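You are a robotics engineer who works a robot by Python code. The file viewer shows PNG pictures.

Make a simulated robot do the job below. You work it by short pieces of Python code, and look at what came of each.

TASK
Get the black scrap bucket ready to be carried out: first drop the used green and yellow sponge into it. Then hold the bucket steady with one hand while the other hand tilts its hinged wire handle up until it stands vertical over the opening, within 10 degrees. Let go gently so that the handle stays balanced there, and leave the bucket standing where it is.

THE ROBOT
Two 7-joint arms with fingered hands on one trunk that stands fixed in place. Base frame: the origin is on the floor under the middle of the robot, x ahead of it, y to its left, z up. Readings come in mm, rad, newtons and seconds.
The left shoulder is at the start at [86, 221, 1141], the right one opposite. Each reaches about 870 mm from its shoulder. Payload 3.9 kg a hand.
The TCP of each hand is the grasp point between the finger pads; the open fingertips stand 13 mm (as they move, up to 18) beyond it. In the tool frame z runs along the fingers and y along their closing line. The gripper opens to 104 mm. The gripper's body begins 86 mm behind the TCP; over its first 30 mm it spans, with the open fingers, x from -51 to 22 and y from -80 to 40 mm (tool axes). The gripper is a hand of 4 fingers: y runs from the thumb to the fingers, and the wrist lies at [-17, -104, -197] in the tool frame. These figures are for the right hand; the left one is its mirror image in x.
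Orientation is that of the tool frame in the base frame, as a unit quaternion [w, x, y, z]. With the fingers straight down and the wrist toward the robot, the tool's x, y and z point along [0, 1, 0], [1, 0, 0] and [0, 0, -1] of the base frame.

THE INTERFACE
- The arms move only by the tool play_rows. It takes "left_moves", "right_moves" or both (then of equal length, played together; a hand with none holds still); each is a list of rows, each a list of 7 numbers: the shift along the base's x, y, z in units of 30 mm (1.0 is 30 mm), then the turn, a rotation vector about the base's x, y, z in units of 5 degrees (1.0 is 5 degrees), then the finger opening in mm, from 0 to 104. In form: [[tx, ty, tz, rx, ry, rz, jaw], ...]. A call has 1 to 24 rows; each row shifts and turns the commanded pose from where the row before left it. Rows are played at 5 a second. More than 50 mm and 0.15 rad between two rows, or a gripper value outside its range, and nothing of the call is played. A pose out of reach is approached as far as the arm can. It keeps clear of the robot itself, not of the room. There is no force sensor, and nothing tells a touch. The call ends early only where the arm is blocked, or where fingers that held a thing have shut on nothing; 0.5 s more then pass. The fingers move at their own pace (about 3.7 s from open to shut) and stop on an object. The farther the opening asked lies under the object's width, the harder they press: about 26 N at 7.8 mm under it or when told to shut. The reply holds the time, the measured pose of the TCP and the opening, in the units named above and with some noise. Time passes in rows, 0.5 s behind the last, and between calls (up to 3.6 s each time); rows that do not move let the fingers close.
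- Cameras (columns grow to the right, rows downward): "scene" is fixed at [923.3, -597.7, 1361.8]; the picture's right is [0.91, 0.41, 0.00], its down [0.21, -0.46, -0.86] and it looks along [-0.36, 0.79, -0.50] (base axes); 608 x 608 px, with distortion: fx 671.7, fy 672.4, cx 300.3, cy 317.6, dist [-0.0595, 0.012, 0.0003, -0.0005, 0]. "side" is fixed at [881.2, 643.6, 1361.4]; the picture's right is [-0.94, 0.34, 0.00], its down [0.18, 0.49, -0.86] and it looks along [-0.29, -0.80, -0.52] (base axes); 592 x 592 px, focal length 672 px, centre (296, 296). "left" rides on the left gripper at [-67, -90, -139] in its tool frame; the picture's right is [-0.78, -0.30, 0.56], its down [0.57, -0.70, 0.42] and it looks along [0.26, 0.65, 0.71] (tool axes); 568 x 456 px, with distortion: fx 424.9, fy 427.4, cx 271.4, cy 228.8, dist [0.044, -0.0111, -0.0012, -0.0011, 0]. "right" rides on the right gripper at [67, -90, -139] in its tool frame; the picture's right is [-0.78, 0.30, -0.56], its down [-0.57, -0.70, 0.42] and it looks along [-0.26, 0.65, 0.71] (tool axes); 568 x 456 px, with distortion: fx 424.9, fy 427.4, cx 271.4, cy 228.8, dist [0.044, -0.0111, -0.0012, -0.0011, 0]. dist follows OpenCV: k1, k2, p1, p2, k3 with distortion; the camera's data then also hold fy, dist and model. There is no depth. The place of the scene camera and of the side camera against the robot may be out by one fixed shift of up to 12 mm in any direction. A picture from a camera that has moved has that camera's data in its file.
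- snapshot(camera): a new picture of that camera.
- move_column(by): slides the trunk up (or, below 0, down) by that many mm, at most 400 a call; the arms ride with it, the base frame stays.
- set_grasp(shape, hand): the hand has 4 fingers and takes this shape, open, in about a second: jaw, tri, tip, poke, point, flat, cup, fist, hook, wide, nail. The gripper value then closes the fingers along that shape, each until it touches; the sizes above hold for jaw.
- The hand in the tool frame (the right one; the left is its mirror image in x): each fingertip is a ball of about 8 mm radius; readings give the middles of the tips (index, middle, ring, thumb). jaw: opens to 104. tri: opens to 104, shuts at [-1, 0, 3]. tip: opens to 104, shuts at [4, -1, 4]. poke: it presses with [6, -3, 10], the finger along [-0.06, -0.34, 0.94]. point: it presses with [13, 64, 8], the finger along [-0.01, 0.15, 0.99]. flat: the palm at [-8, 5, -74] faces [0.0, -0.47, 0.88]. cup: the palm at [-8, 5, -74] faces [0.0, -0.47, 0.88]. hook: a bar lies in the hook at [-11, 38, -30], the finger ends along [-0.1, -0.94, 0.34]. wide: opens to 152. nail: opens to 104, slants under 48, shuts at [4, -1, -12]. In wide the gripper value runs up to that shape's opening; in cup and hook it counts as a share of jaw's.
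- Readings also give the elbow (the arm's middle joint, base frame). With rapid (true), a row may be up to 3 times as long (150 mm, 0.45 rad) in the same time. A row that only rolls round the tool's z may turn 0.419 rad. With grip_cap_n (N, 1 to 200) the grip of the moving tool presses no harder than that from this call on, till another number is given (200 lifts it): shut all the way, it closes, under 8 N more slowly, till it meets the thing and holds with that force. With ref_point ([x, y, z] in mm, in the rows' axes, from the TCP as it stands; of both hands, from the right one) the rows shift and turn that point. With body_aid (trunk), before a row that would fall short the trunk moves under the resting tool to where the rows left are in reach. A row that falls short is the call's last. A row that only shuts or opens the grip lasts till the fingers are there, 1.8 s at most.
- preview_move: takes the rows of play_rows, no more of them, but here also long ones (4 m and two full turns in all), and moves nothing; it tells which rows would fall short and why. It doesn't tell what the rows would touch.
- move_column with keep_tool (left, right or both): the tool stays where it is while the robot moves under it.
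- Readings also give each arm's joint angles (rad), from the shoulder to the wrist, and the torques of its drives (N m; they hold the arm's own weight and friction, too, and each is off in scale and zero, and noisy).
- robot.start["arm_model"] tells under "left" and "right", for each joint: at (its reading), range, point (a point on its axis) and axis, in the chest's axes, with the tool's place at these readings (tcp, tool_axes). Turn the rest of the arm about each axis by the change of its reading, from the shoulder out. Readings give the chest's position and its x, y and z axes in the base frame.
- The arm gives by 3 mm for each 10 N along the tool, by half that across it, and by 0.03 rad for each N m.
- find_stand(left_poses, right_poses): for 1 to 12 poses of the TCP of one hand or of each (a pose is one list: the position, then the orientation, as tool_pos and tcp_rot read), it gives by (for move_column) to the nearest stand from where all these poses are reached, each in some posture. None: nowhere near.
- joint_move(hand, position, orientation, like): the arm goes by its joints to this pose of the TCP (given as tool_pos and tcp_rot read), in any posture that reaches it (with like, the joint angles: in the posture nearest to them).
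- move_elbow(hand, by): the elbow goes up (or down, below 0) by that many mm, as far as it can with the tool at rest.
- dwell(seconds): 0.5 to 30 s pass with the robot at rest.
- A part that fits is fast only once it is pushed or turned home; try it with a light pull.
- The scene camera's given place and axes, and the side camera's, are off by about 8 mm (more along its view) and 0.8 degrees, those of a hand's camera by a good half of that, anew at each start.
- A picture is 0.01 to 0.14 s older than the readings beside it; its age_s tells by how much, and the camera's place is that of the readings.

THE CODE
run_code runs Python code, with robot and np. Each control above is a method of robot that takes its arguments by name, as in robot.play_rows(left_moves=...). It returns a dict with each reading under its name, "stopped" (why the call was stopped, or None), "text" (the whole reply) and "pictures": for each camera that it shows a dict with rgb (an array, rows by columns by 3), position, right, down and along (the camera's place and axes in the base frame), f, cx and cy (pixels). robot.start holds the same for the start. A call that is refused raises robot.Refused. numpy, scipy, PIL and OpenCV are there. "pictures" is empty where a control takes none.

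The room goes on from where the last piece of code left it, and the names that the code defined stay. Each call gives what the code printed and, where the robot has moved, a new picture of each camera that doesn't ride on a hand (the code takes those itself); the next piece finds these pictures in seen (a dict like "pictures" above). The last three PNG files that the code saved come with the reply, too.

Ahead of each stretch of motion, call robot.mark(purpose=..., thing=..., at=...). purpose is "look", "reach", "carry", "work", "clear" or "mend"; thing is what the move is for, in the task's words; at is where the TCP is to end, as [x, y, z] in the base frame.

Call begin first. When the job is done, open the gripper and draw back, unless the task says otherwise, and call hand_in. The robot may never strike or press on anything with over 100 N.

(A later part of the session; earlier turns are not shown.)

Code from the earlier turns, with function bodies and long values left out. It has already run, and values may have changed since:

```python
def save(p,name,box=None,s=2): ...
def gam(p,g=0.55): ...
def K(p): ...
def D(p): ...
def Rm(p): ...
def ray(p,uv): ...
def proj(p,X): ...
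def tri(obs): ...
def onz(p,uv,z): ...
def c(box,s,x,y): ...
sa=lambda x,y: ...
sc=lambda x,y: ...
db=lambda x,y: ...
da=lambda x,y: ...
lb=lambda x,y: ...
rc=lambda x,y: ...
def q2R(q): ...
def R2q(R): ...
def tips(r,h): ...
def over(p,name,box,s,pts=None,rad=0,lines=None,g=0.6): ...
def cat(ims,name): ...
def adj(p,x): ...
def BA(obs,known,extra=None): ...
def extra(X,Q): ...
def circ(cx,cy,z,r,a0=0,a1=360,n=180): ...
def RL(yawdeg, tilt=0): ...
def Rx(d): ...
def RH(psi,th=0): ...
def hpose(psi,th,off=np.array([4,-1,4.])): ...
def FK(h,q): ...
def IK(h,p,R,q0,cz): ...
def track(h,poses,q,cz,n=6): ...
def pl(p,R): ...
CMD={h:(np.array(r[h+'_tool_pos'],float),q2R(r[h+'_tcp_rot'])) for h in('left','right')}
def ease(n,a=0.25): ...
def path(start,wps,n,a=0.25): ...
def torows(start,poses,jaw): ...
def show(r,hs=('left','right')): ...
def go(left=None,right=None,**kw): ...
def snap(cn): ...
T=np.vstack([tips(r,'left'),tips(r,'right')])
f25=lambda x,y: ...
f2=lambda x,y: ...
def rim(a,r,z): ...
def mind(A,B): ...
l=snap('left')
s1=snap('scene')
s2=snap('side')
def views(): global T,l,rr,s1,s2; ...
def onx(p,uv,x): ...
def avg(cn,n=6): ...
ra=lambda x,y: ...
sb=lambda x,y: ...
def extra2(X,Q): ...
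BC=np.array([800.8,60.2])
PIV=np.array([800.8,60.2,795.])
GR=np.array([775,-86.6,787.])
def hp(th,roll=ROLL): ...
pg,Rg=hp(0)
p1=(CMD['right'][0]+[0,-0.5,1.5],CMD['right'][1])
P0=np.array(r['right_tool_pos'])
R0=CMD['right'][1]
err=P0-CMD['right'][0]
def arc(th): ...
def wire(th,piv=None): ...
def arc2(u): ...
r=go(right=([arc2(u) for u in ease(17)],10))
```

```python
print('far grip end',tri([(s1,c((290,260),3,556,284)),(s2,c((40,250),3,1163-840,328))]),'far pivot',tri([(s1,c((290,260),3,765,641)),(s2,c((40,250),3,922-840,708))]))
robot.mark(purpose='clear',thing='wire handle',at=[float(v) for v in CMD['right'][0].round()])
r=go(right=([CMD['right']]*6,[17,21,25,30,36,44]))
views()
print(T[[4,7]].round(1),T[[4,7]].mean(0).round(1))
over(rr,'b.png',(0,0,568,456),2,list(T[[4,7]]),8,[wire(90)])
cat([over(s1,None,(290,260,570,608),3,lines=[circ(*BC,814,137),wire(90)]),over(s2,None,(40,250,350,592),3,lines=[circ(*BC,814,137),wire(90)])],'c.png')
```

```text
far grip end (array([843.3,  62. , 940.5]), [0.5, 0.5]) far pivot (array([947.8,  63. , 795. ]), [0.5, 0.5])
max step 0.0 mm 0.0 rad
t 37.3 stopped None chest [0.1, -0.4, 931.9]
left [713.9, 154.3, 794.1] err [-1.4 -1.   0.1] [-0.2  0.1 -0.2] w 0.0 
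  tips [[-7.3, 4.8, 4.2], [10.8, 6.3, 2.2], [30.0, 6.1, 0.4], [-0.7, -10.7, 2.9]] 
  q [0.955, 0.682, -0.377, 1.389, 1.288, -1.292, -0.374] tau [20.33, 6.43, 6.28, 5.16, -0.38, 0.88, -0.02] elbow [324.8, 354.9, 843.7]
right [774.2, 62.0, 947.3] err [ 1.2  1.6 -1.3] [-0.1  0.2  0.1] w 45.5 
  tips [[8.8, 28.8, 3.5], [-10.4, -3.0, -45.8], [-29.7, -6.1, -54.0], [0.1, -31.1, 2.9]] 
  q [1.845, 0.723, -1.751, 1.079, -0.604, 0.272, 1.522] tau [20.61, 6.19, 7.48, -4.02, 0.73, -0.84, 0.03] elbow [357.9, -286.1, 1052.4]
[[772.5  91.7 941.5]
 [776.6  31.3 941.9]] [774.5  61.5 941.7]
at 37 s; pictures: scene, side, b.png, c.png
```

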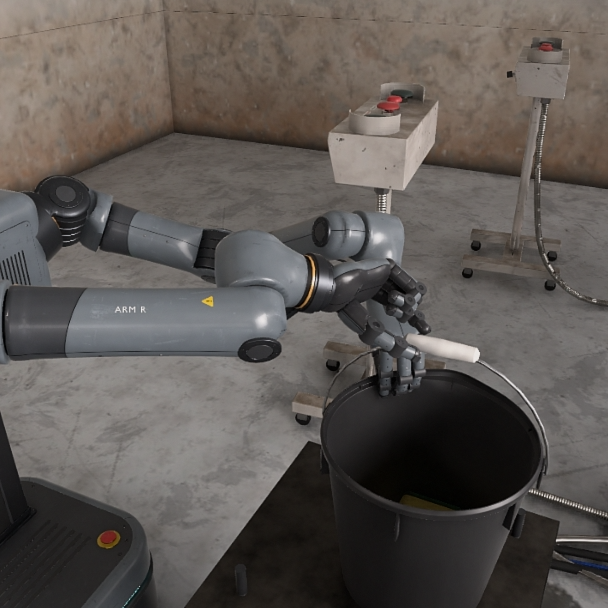

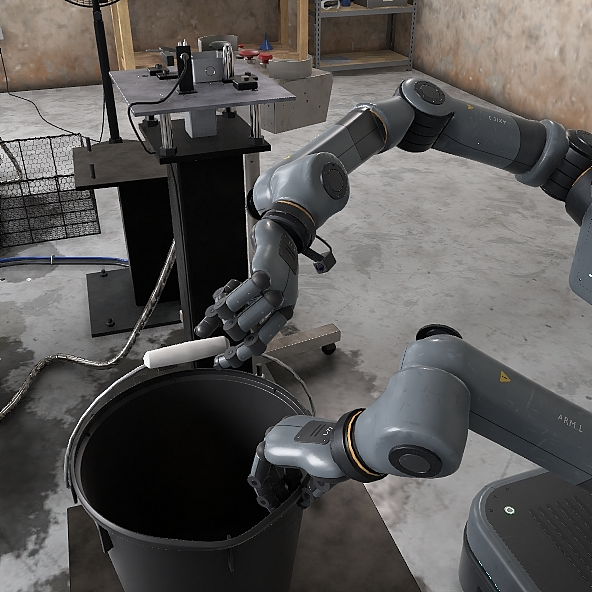

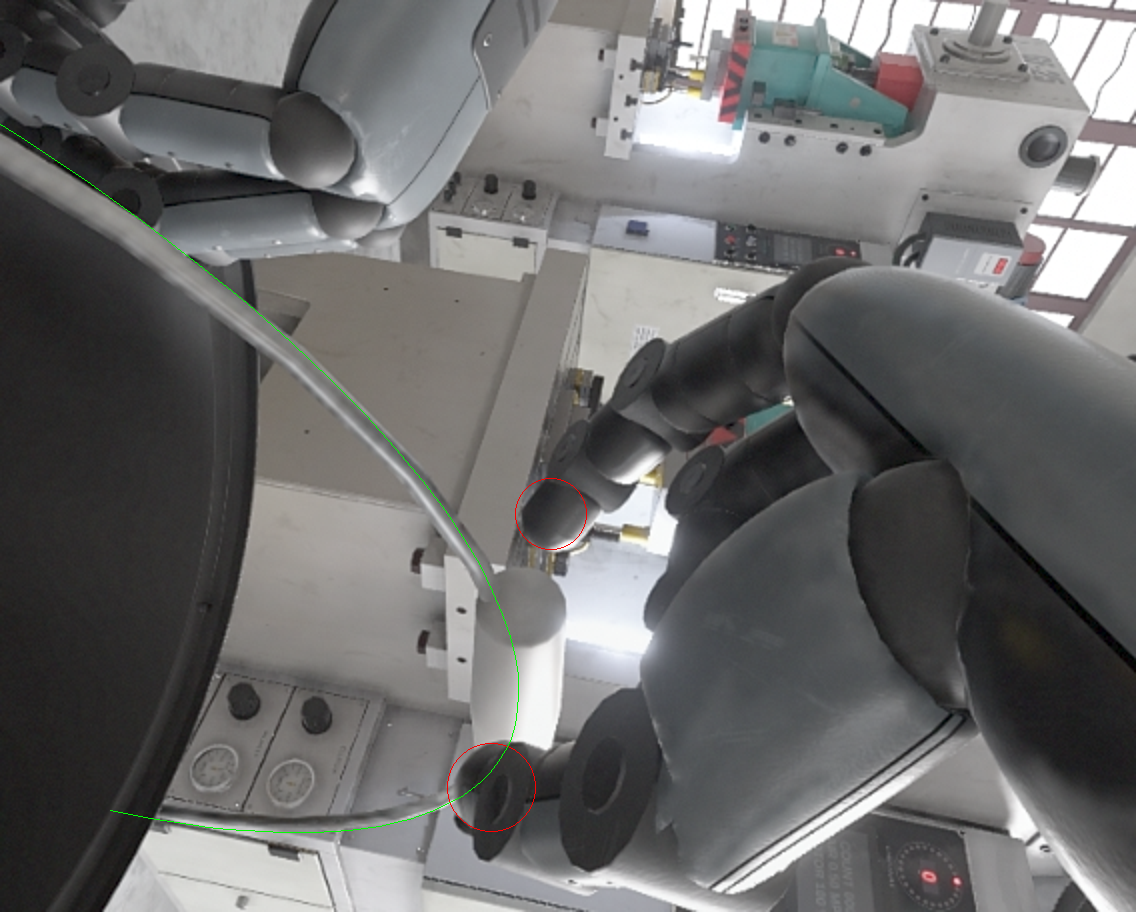

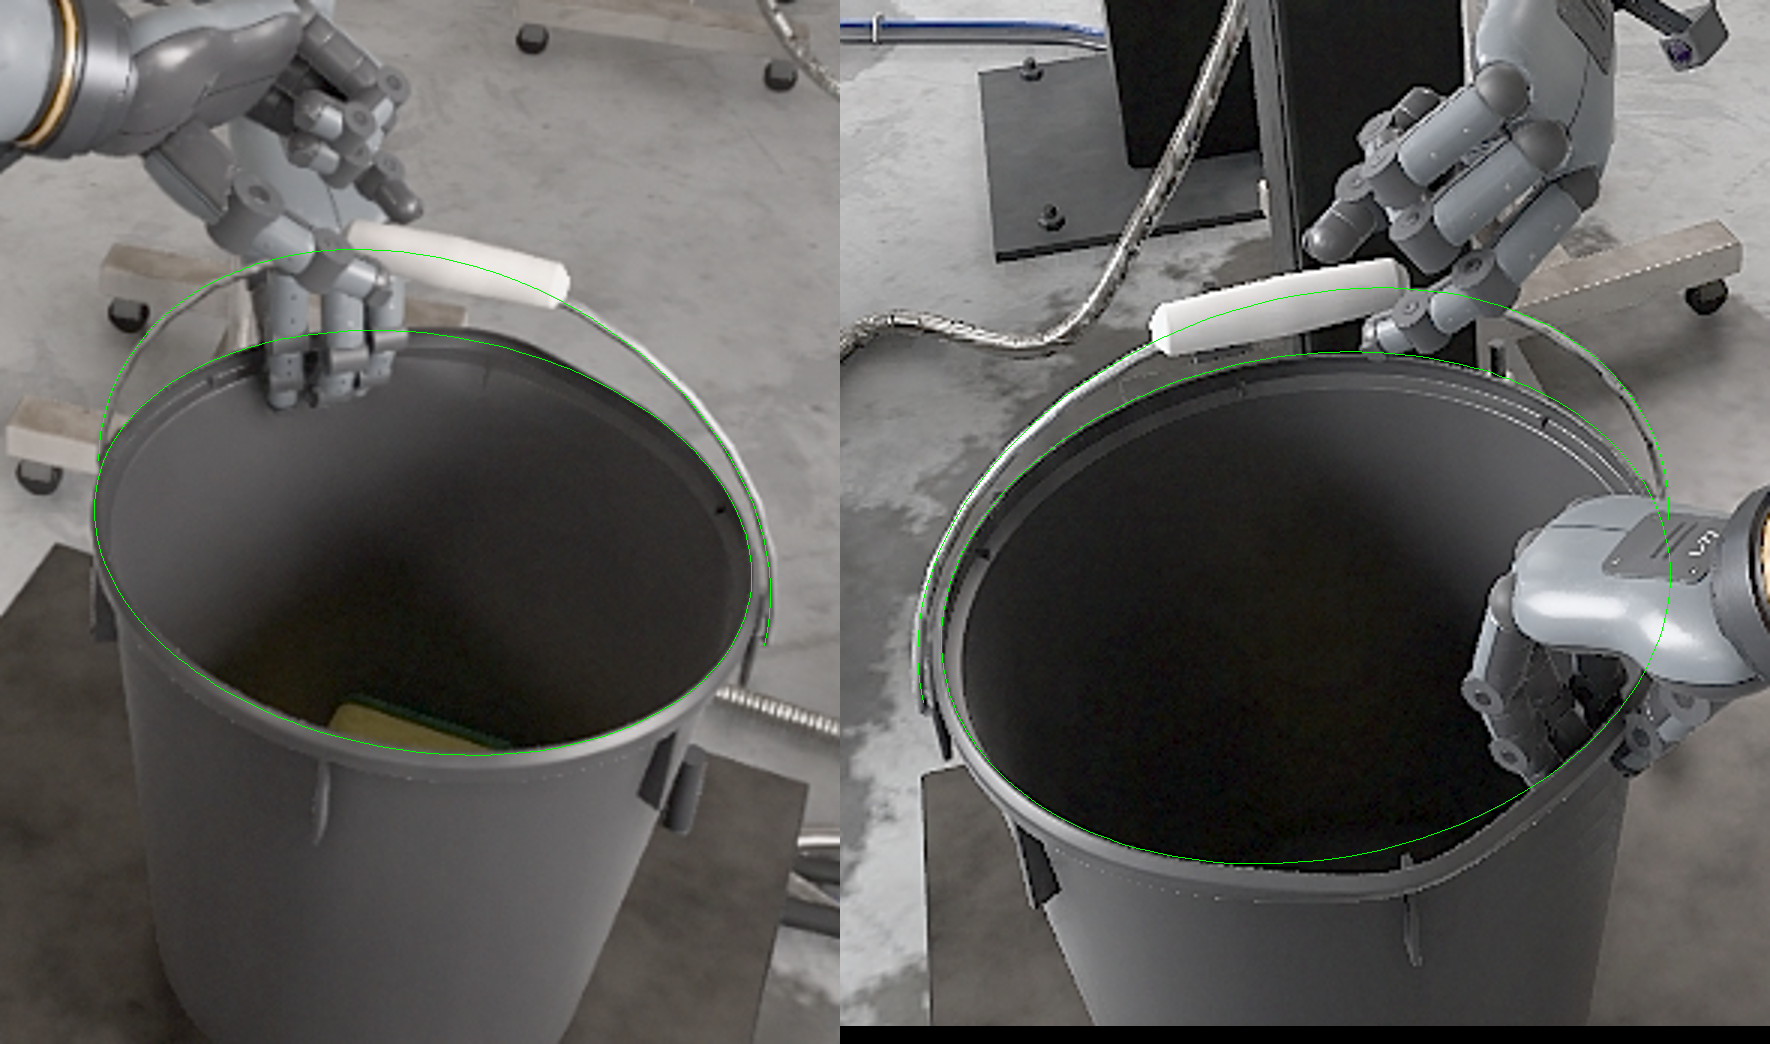

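```python
pR,RR=CMD['right']; pL,RLf=CMD['left']
endR=np.array([640,-130,1010.]); endL=np.array([615,270,910.])
paR=path(CMD['right'],[(pR+[-28,-2,40],RR),(endR,RH(70,60))],16,0.35)
paL=path(CMD['left'],[(pL-55*RLf[:,2],RLf),(endL,RL(-45,8))],14,0.35)
W=wire(90,PIV+[0,1.5,0])
for p,R in paR[:9]: print(p.round(),mind(p+np.array(r['right_fingertips'])@R.T,W))
pv=robot.preview_move(right_moves=torows(CMD['right'],paR,44))['text'];print(pv)
pv2=robot.preview_move(left_moves=torows(CMD['left'],paL,50))['text'];print(pv2)
if pv.startswith('every row') and pv2.startswith('every row'):
    robot.mark(purpose='clear',thing='wire handle',at=list(endR))
    r=go(right=(paR,[44]*7+[104]*9),left=([CMD['left']]*16,[0]*8+[14,22,32,50,50,50,50,50]))
    if r['stopped'] is None and r['left_grip_width']>42:
        robot.mark(purpose='clear',thing='black scrap bucket',at=list(endL))
        r=go(left=(paL,[50]*7+[104]*7))
    views()
    cat([over(s1,None,(290,260,570,608),3,lines=[circ(*BC,814,137),wire(90)]),over(s2,None,(40,250,350,592),3,lines=[circ(*BC,814,137),wire(90)])],'c.png')
```

```text
[771.  60. 951.] 29.0
[767.  60. 959.] 32.0
[760.  60. 971.] 40.0
[751.  59. 984.] 51.0
[740.  57. 990.] 59.0
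[727.  51. 995.] 65.0
[714.  40. 999.] 72.0
[ 701.   24. 1002.] 81.0
[ 689.    4. 1005.] 94.0
max step 30.2 mm 0.068 rad
every row is in reach
right fingertips at the last pose, as now bent (base frame): [[641.0, -99.0, 1016.0], [601.0, -145.0, 1031.0], [600.0, -158.0, 1046.0], [644.0, -155.0, 993.0]]
max step 25.1 mm 0.033 rad
every row is in reach
left fingertips at the last pose, as now bent (base frame): [[613.0, 261.0, 905.0], [626.0, 273.0, 909.0], [639.0, 287.0, 914.0], [606.0, 278.0, 906.0]]
max step 0.0 mm 0.0 rad
max step 30.2 mm 0.068 rad
t 40.9 stopped None chest [0.2, -0.6, 931.9]
left [714.1, 154.1, 794.0] err [-1.2 -1.2 -0. ] [-0.2 -0.  -0.2] w 49.2 
  tips [[-10.5, 33.1, 4.2], [10.7, 32.5, 4.5], [31.7, 33.1, -0.1], [0.2, -33.4, 3.5]] 
  q [0.956, 0.682, -0.377, 1.389, 1.288, -1.292, -0.374] tau [20.31, 6.87, 6.62, 5.38, -0.39, 0.74, 0.01] elbow [324.8, 354.9, 843.7]
right [640.6, -127.9, 1008.8] err [ 0.6  2.1 -1.2] [-0.2 -0.2  0.2] w 96.9 
  tips [[12.2, 58.3, 3.1], [-10.4, -3.0, -45.8], [-29.7, -6.1, -54.0], [0.3, -60.3, 0.9]] 
  q [0.908, 1.429, -0.742, 1.913, -0.7, 0.047, 1.368] tau [13.91, 7.09, 8.8, -0.79, 0.48, -0.78, 0.11] elbow [210.1, -484.1, 945.8]
max step 25.1 mm 0.033 rad
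t 44.2 stopped None chest [0.2, -0.5, 932.3]
left [613.5, 268.9, 910.9] err [-1.5 -1.1  0.9] [-0.2 -0.  -0.1] w 102.6 
  tips [[-11.6, 54.9, 3.9], [11.4, 60.1, 3.8], [34.6, 59.9, -0.9], [0.2, -59.2, 1.5]] 
  q [0.822, 1.038, -0.126, 1.796, 1.403, -1.543, -0.161] tau [16.5, 8.44, 6.97, 2.21, -0.48, 0.72, -0.01] elbow [263.5, 439.2, 875.3]
right [640.8, -128.1, 1008.5] err [ 0.8  1.9 -1.5] [-0.2 -0.2  0.2] w 96.9 
  tips [[12.2, 58.3, 3.1], [-10.4, -3.0, -45.8], [-29.7, -6.1, -54.0], [0.3, -60.3, 0.9]] 
  q [0.906, 1.428, -0.742, 1.913, -0.7, 0.047, 1.367] tau [13.96, 7.85, 8.64, -0.6, 0.49, -0.77, 0.04] elbow [210.1, -484.1, 945.8]
at 44 s; pictures: scene, side, c.png
```

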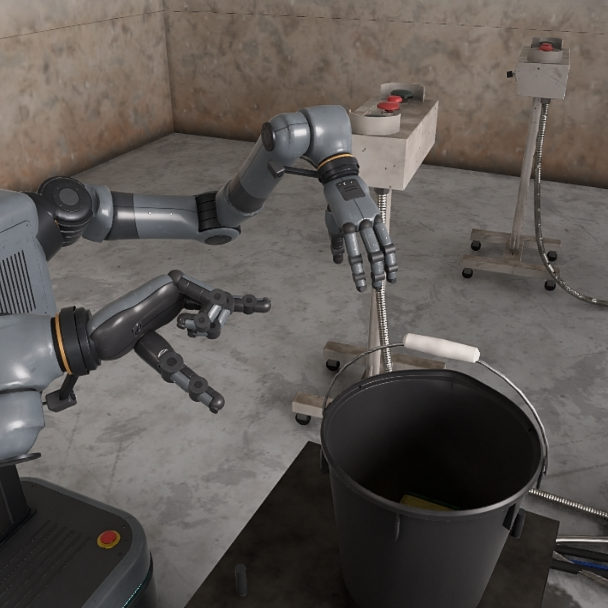

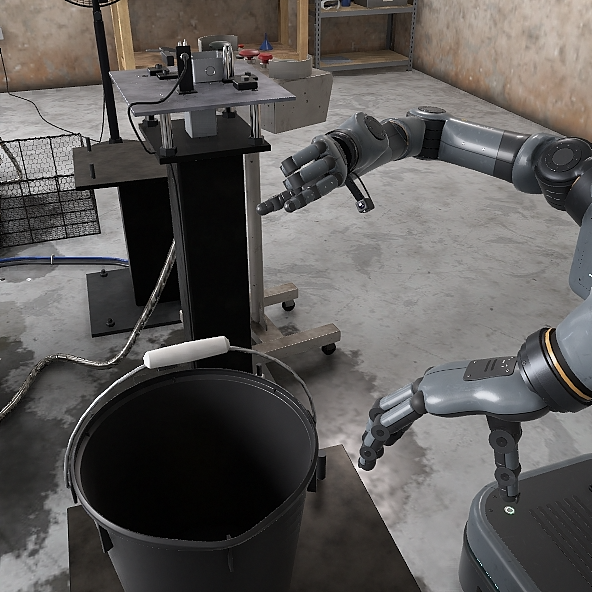

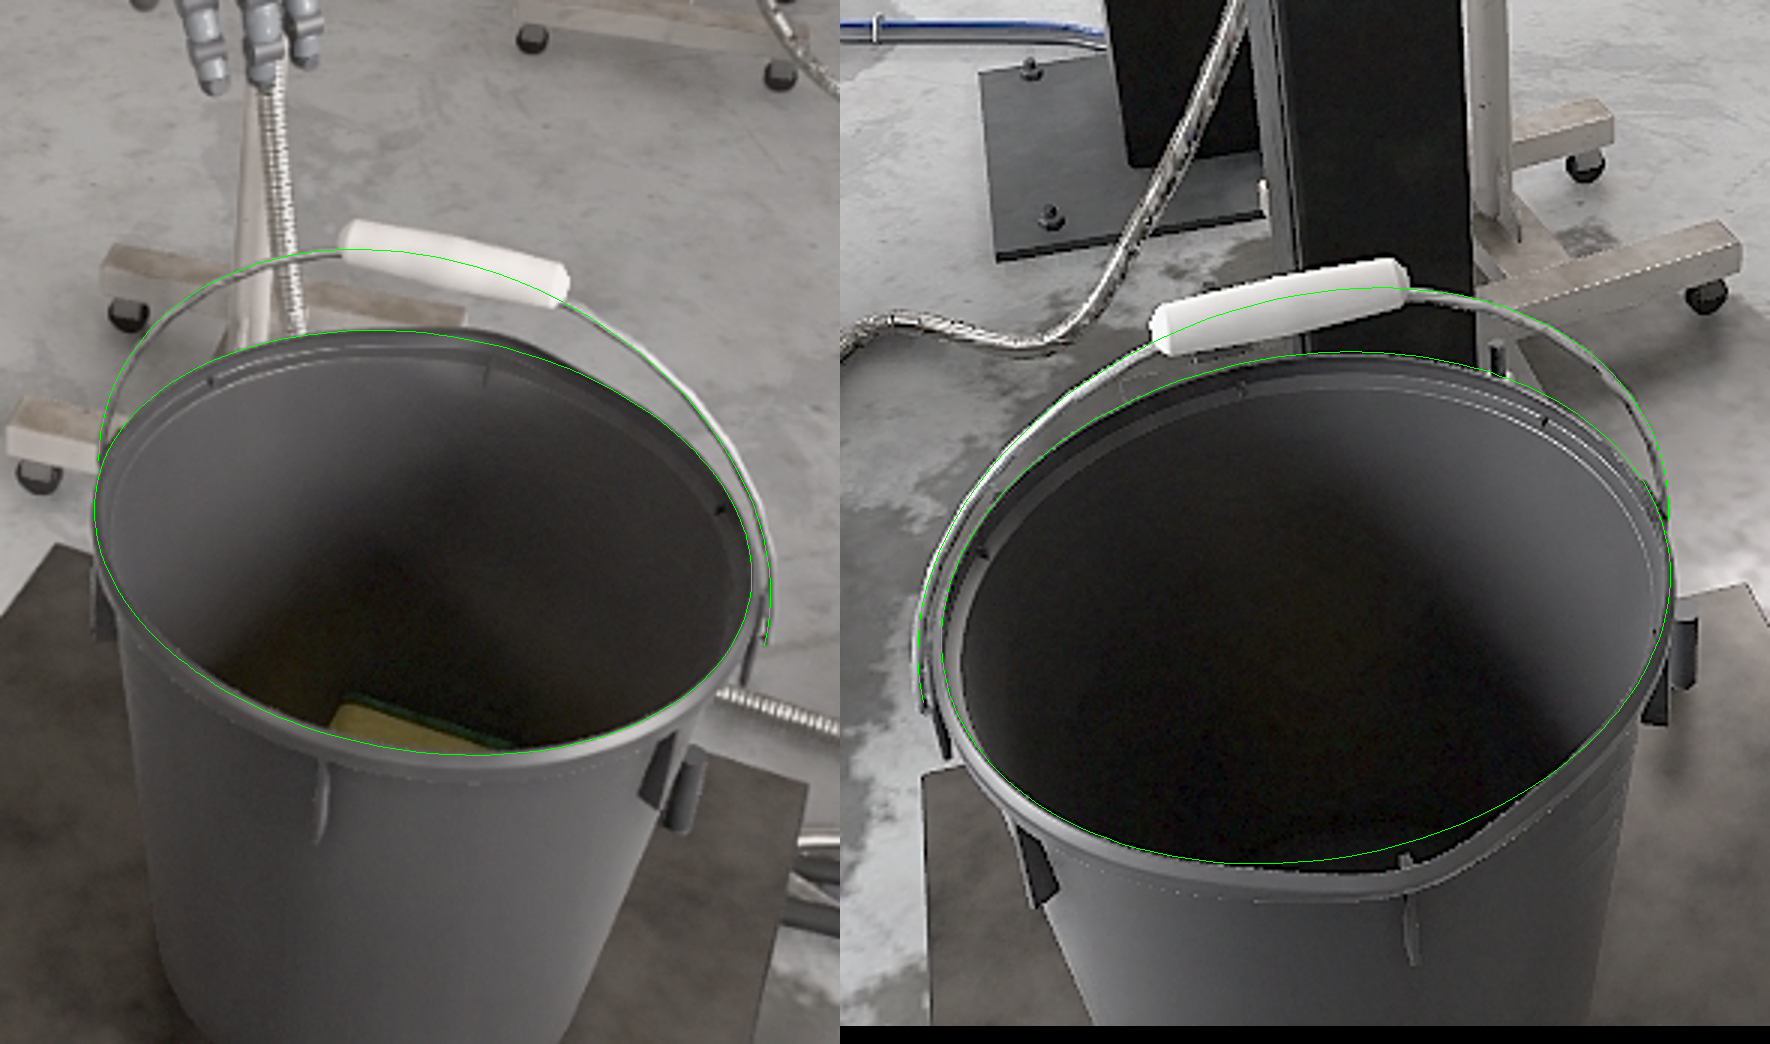

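Request:
hand_in()

```text
Handed in.
```

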